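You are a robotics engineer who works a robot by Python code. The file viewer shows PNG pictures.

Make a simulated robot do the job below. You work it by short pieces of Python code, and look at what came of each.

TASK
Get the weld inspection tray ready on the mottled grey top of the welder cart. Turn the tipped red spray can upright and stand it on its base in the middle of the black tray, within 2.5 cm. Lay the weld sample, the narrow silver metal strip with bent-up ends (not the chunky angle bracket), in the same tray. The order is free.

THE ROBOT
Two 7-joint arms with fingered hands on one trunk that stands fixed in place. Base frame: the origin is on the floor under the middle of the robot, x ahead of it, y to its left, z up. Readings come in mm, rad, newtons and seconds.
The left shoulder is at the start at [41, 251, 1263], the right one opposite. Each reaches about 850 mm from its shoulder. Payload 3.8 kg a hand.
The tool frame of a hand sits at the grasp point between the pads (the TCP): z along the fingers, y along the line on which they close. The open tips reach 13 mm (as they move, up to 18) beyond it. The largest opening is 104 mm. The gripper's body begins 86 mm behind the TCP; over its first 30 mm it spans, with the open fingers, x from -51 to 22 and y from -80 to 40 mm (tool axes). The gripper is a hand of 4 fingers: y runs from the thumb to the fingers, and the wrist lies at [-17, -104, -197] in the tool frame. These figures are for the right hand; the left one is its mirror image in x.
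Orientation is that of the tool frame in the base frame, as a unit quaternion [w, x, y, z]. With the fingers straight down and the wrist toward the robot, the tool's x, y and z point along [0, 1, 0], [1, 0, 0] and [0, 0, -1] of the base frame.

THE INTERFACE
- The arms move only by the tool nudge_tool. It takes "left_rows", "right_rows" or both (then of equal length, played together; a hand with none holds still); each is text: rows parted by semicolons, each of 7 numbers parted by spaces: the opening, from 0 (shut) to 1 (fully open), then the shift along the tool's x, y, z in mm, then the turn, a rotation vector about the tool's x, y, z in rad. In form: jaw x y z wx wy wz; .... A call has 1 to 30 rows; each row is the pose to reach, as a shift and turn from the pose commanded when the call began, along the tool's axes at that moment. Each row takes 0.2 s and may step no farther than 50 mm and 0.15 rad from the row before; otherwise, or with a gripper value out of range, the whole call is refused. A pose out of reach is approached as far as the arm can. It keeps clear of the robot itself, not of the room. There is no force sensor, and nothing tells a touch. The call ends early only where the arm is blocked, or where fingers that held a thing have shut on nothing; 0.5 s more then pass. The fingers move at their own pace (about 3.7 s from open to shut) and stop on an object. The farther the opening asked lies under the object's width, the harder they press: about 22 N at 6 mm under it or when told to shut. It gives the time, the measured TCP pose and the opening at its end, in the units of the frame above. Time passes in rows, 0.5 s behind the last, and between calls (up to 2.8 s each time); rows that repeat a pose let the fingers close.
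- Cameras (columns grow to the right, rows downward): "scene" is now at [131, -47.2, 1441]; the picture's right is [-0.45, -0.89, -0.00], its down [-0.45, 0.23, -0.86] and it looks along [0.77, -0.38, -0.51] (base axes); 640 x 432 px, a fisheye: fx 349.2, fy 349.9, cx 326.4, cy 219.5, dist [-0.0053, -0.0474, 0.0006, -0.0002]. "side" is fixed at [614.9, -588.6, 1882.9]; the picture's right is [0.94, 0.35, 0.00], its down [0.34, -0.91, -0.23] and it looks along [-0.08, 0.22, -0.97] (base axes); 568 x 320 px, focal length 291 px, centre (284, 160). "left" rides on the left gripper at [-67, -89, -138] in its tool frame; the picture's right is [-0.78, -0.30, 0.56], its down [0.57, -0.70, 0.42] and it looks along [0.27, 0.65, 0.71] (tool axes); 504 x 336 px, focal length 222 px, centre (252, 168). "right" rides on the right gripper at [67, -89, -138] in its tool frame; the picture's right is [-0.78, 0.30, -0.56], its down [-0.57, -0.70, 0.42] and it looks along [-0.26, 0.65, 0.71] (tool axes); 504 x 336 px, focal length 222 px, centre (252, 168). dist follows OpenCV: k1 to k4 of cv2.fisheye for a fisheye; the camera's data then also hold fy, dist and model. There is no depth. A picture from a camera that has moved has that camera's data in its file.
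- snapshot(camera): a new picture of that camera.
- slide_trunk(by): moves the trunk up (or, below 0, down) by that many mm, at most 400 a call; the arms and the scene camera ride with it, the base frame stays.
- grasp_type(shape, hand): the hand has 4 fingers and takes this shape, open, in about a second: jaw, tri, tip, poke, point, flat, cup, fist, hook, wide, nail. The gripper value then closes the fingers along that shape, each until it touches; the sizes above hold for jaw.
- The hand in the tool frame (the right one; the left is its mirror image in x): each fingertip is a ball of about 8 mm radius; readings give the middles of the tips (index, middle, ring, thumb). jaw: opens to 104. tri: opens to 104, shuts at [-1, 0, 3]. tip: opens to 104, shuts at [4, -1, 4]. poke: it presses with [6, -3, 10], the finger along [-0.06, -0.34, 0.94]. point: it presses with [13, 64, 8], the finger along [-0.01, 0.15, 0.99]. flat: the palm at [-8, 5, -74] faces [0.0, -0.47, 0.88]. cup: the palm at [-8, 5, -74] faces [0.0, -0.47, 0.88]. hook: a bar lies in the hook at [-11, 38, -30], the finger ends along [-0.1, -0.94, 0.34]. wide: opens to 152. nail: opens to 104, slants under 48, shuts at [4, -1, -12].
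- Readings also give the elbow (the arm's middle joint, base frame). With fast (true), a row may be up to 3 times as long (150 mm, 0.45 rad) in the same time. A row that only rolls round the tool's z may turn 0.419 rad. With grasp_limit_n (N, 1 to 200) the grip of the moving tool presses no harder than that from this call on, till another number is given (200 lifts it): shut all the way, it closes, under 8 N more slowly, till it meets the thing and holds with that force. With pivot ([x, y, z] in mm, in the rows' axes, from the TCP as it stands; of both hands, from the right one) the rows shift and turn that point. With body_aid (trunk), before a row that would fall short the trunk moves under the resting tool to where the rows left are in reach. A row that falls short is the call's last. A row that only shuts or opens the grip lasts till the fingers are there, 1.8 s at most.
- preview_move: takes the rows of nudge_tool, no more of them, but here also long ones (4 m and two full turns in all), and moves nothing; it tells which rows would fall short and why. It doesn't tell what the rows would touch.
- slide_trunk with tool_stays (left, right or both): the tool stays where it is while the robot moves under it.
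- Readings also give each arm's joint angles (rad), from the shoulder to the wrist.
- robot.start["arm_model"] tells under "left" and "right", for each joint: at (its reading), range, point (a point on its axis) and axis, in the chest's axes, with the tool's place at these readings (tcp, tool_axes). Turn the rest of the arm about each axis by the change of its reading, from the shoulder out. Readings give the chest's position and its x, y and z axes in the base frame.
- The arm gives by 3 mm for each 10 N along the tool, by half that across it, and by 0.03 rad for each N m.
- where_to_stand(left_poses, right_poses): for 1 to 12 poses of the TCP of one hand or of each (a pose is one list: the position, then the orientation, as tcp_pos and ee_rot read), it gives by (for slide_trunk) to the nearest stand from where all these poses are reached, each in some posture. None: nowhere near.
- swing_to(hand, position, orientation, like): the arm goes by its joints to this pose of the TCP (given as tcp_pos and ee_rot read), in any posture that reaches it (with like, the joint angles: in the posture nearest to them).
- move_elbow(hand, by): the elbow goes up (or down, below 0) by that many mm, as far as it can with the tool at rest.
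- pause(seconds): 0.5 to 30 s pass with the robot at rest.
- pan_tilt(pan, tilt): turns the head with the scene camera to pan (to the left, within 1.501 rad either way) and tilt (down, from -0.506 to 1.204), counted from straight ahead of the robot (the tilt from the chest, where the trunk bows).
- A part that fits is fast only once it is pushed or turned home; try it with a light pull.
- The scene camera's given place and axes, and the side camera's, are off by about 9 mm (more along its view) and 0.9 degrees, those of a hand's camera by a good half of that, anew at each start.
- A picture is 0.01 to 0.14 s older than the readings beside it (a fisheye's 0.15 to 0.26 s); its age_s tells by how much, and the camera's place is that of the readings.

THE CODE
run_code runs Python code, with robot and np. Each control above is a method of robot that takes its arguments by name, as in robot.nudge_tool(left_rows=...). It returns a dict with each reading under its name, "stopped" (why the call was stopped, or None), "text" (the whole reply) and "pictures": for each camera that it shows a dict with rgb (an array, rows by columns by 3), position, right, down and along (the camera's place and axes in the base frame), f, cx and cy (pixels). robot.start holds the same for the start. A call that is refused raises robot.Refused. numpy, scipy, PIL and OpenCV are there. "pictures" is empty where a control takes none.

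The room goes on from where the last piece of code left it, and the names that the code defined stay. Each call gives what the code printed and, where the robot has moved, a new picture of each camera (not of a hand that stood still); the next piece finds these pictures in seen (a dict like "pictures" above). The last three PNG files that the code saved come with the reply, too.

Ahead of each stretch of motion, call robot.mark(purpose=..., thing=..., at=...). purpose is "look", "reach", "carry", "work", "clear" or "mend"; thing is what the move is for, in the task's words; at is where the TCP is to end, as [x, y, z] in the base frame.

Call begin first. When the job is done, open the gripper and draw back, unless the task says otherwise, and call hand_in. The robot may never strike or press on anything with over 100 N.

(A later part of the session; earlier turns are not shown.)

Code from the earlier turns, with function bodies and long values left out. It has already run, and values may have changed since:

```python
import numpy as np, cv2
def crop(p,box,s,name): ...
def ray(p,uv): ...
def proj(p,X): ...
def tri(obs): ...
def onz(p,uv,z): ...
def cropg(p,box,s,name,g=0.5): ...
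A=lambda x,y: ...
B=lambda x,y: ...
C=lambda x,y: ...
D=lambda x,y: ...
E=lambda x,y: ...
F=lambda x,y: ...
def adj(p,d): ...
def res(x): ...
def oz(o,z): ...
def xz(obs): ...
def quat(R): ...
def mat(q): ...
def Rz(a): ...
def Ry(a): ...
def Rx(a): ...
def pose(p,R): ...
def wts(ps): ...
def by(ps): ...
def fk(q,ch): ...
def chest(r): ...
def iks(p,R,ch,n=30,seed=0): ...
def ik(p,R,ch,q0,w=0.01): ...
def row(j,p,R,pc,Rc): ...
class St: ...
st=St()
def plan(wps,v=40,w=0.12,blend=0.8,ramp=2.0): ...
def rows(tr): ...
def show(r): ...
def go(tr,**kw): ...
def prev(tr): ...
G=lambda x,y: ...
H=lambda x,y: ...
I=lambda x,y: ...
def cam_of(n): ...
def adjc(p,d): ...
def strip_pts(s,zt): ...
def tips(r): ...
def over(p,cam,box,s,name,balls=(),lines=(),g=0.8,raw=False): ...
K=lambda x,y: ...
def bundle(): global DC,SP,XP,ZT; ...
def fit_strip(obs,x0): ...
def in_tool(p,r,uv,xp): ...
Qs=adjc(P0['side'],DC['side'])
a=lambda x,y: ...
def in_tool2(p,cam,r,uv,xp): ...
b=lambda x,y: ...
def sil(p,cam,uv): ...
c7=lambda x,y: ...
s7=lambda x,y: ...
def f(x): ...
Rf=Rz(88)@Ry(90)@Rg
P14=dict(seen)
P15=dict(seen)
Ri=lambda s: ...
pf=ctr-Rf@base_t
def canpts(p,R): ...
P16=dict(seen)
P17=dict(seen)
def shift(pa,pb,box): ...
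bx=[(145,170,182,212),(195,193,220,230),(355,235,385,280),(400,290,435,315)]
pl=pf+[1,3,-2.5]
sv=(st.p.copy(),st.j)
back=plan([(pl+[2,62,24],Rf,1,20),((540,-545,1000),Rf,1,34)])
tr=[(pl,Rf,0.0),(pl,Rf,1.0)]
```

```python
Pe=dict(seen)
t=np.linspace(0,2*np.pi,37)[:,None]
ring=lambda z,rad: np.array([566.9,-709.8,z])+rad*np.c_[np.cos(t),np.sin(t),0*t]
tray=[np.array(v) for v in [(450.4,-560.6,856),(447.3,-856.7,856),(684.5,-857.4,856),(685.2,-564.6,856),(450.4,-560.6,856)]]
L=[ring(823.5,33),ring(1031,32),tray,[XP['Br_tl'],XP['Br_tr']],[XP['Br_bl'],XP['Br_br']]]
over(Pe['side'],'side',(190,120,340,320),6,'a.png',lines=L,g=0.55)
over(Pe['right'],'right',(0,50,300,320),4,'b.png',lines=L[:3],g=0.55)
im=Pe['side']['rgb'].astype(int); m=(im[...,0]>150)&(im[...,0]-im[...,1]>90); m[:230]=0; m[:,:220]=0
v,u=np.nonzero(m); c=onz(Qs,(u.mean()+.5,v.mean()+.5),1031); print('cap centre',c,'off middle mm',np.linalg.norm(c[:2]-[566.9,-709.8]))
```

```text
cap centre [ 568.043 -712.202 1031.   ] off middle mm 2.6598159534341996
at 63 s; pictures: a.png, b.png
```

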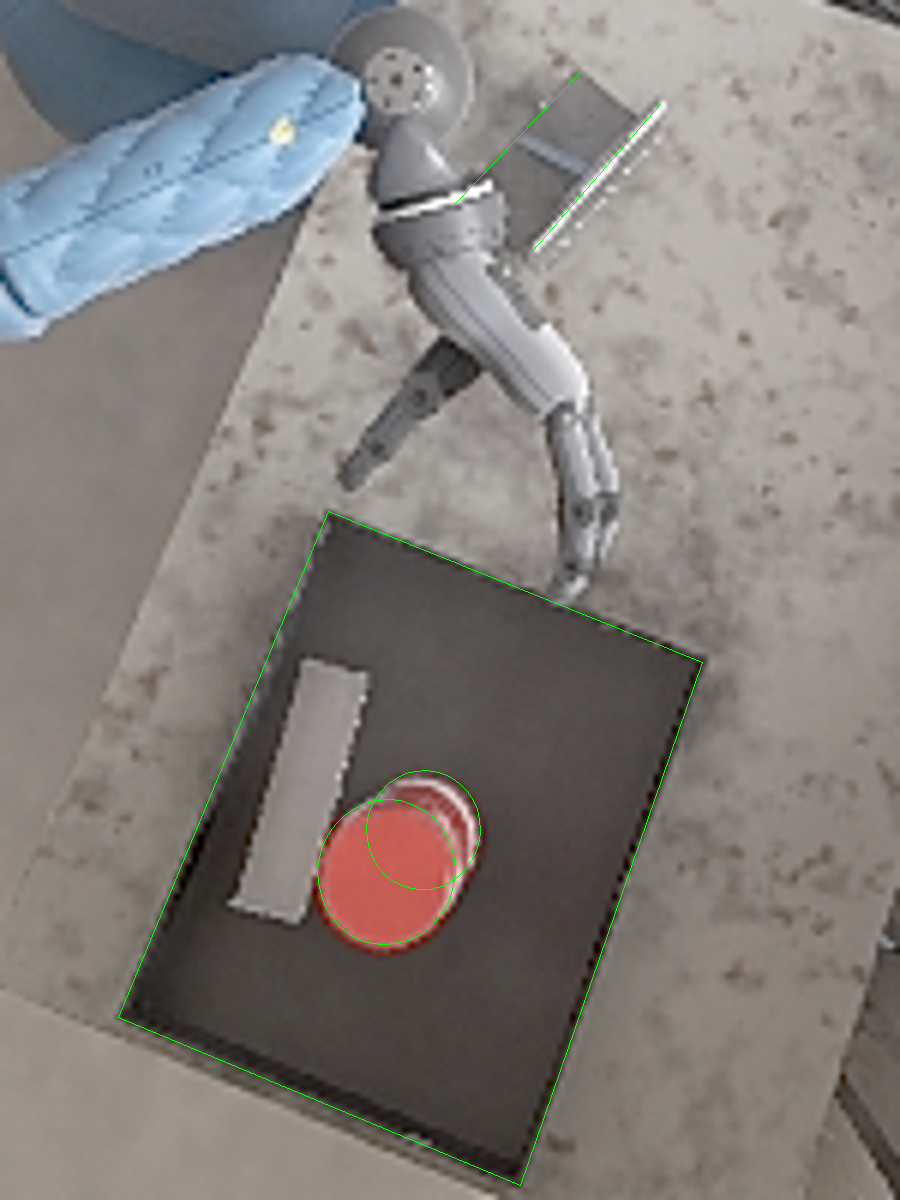

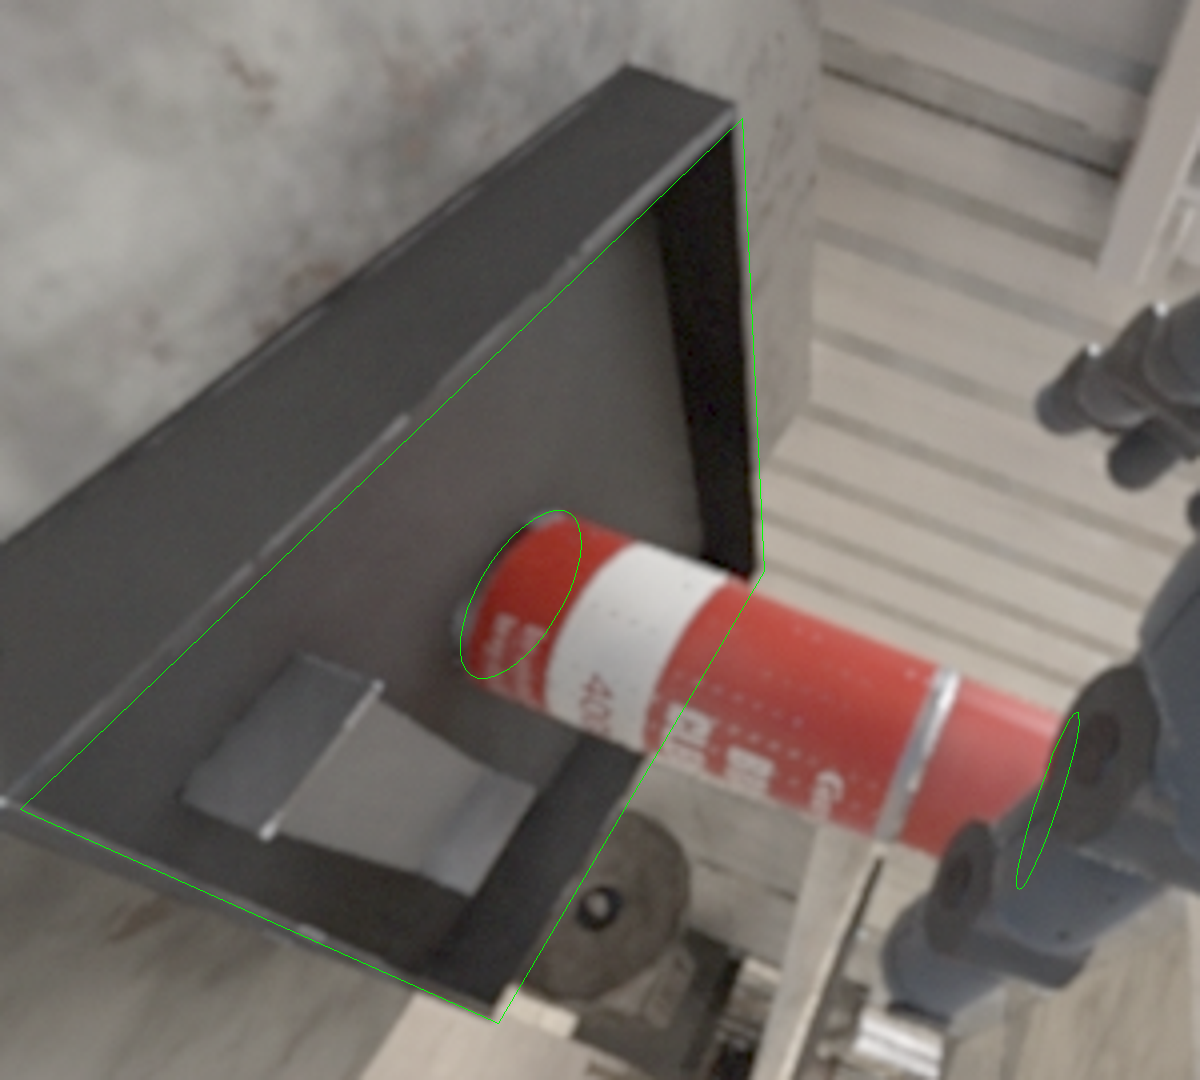

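Request:
hand_in()

```text
Handed in.
```

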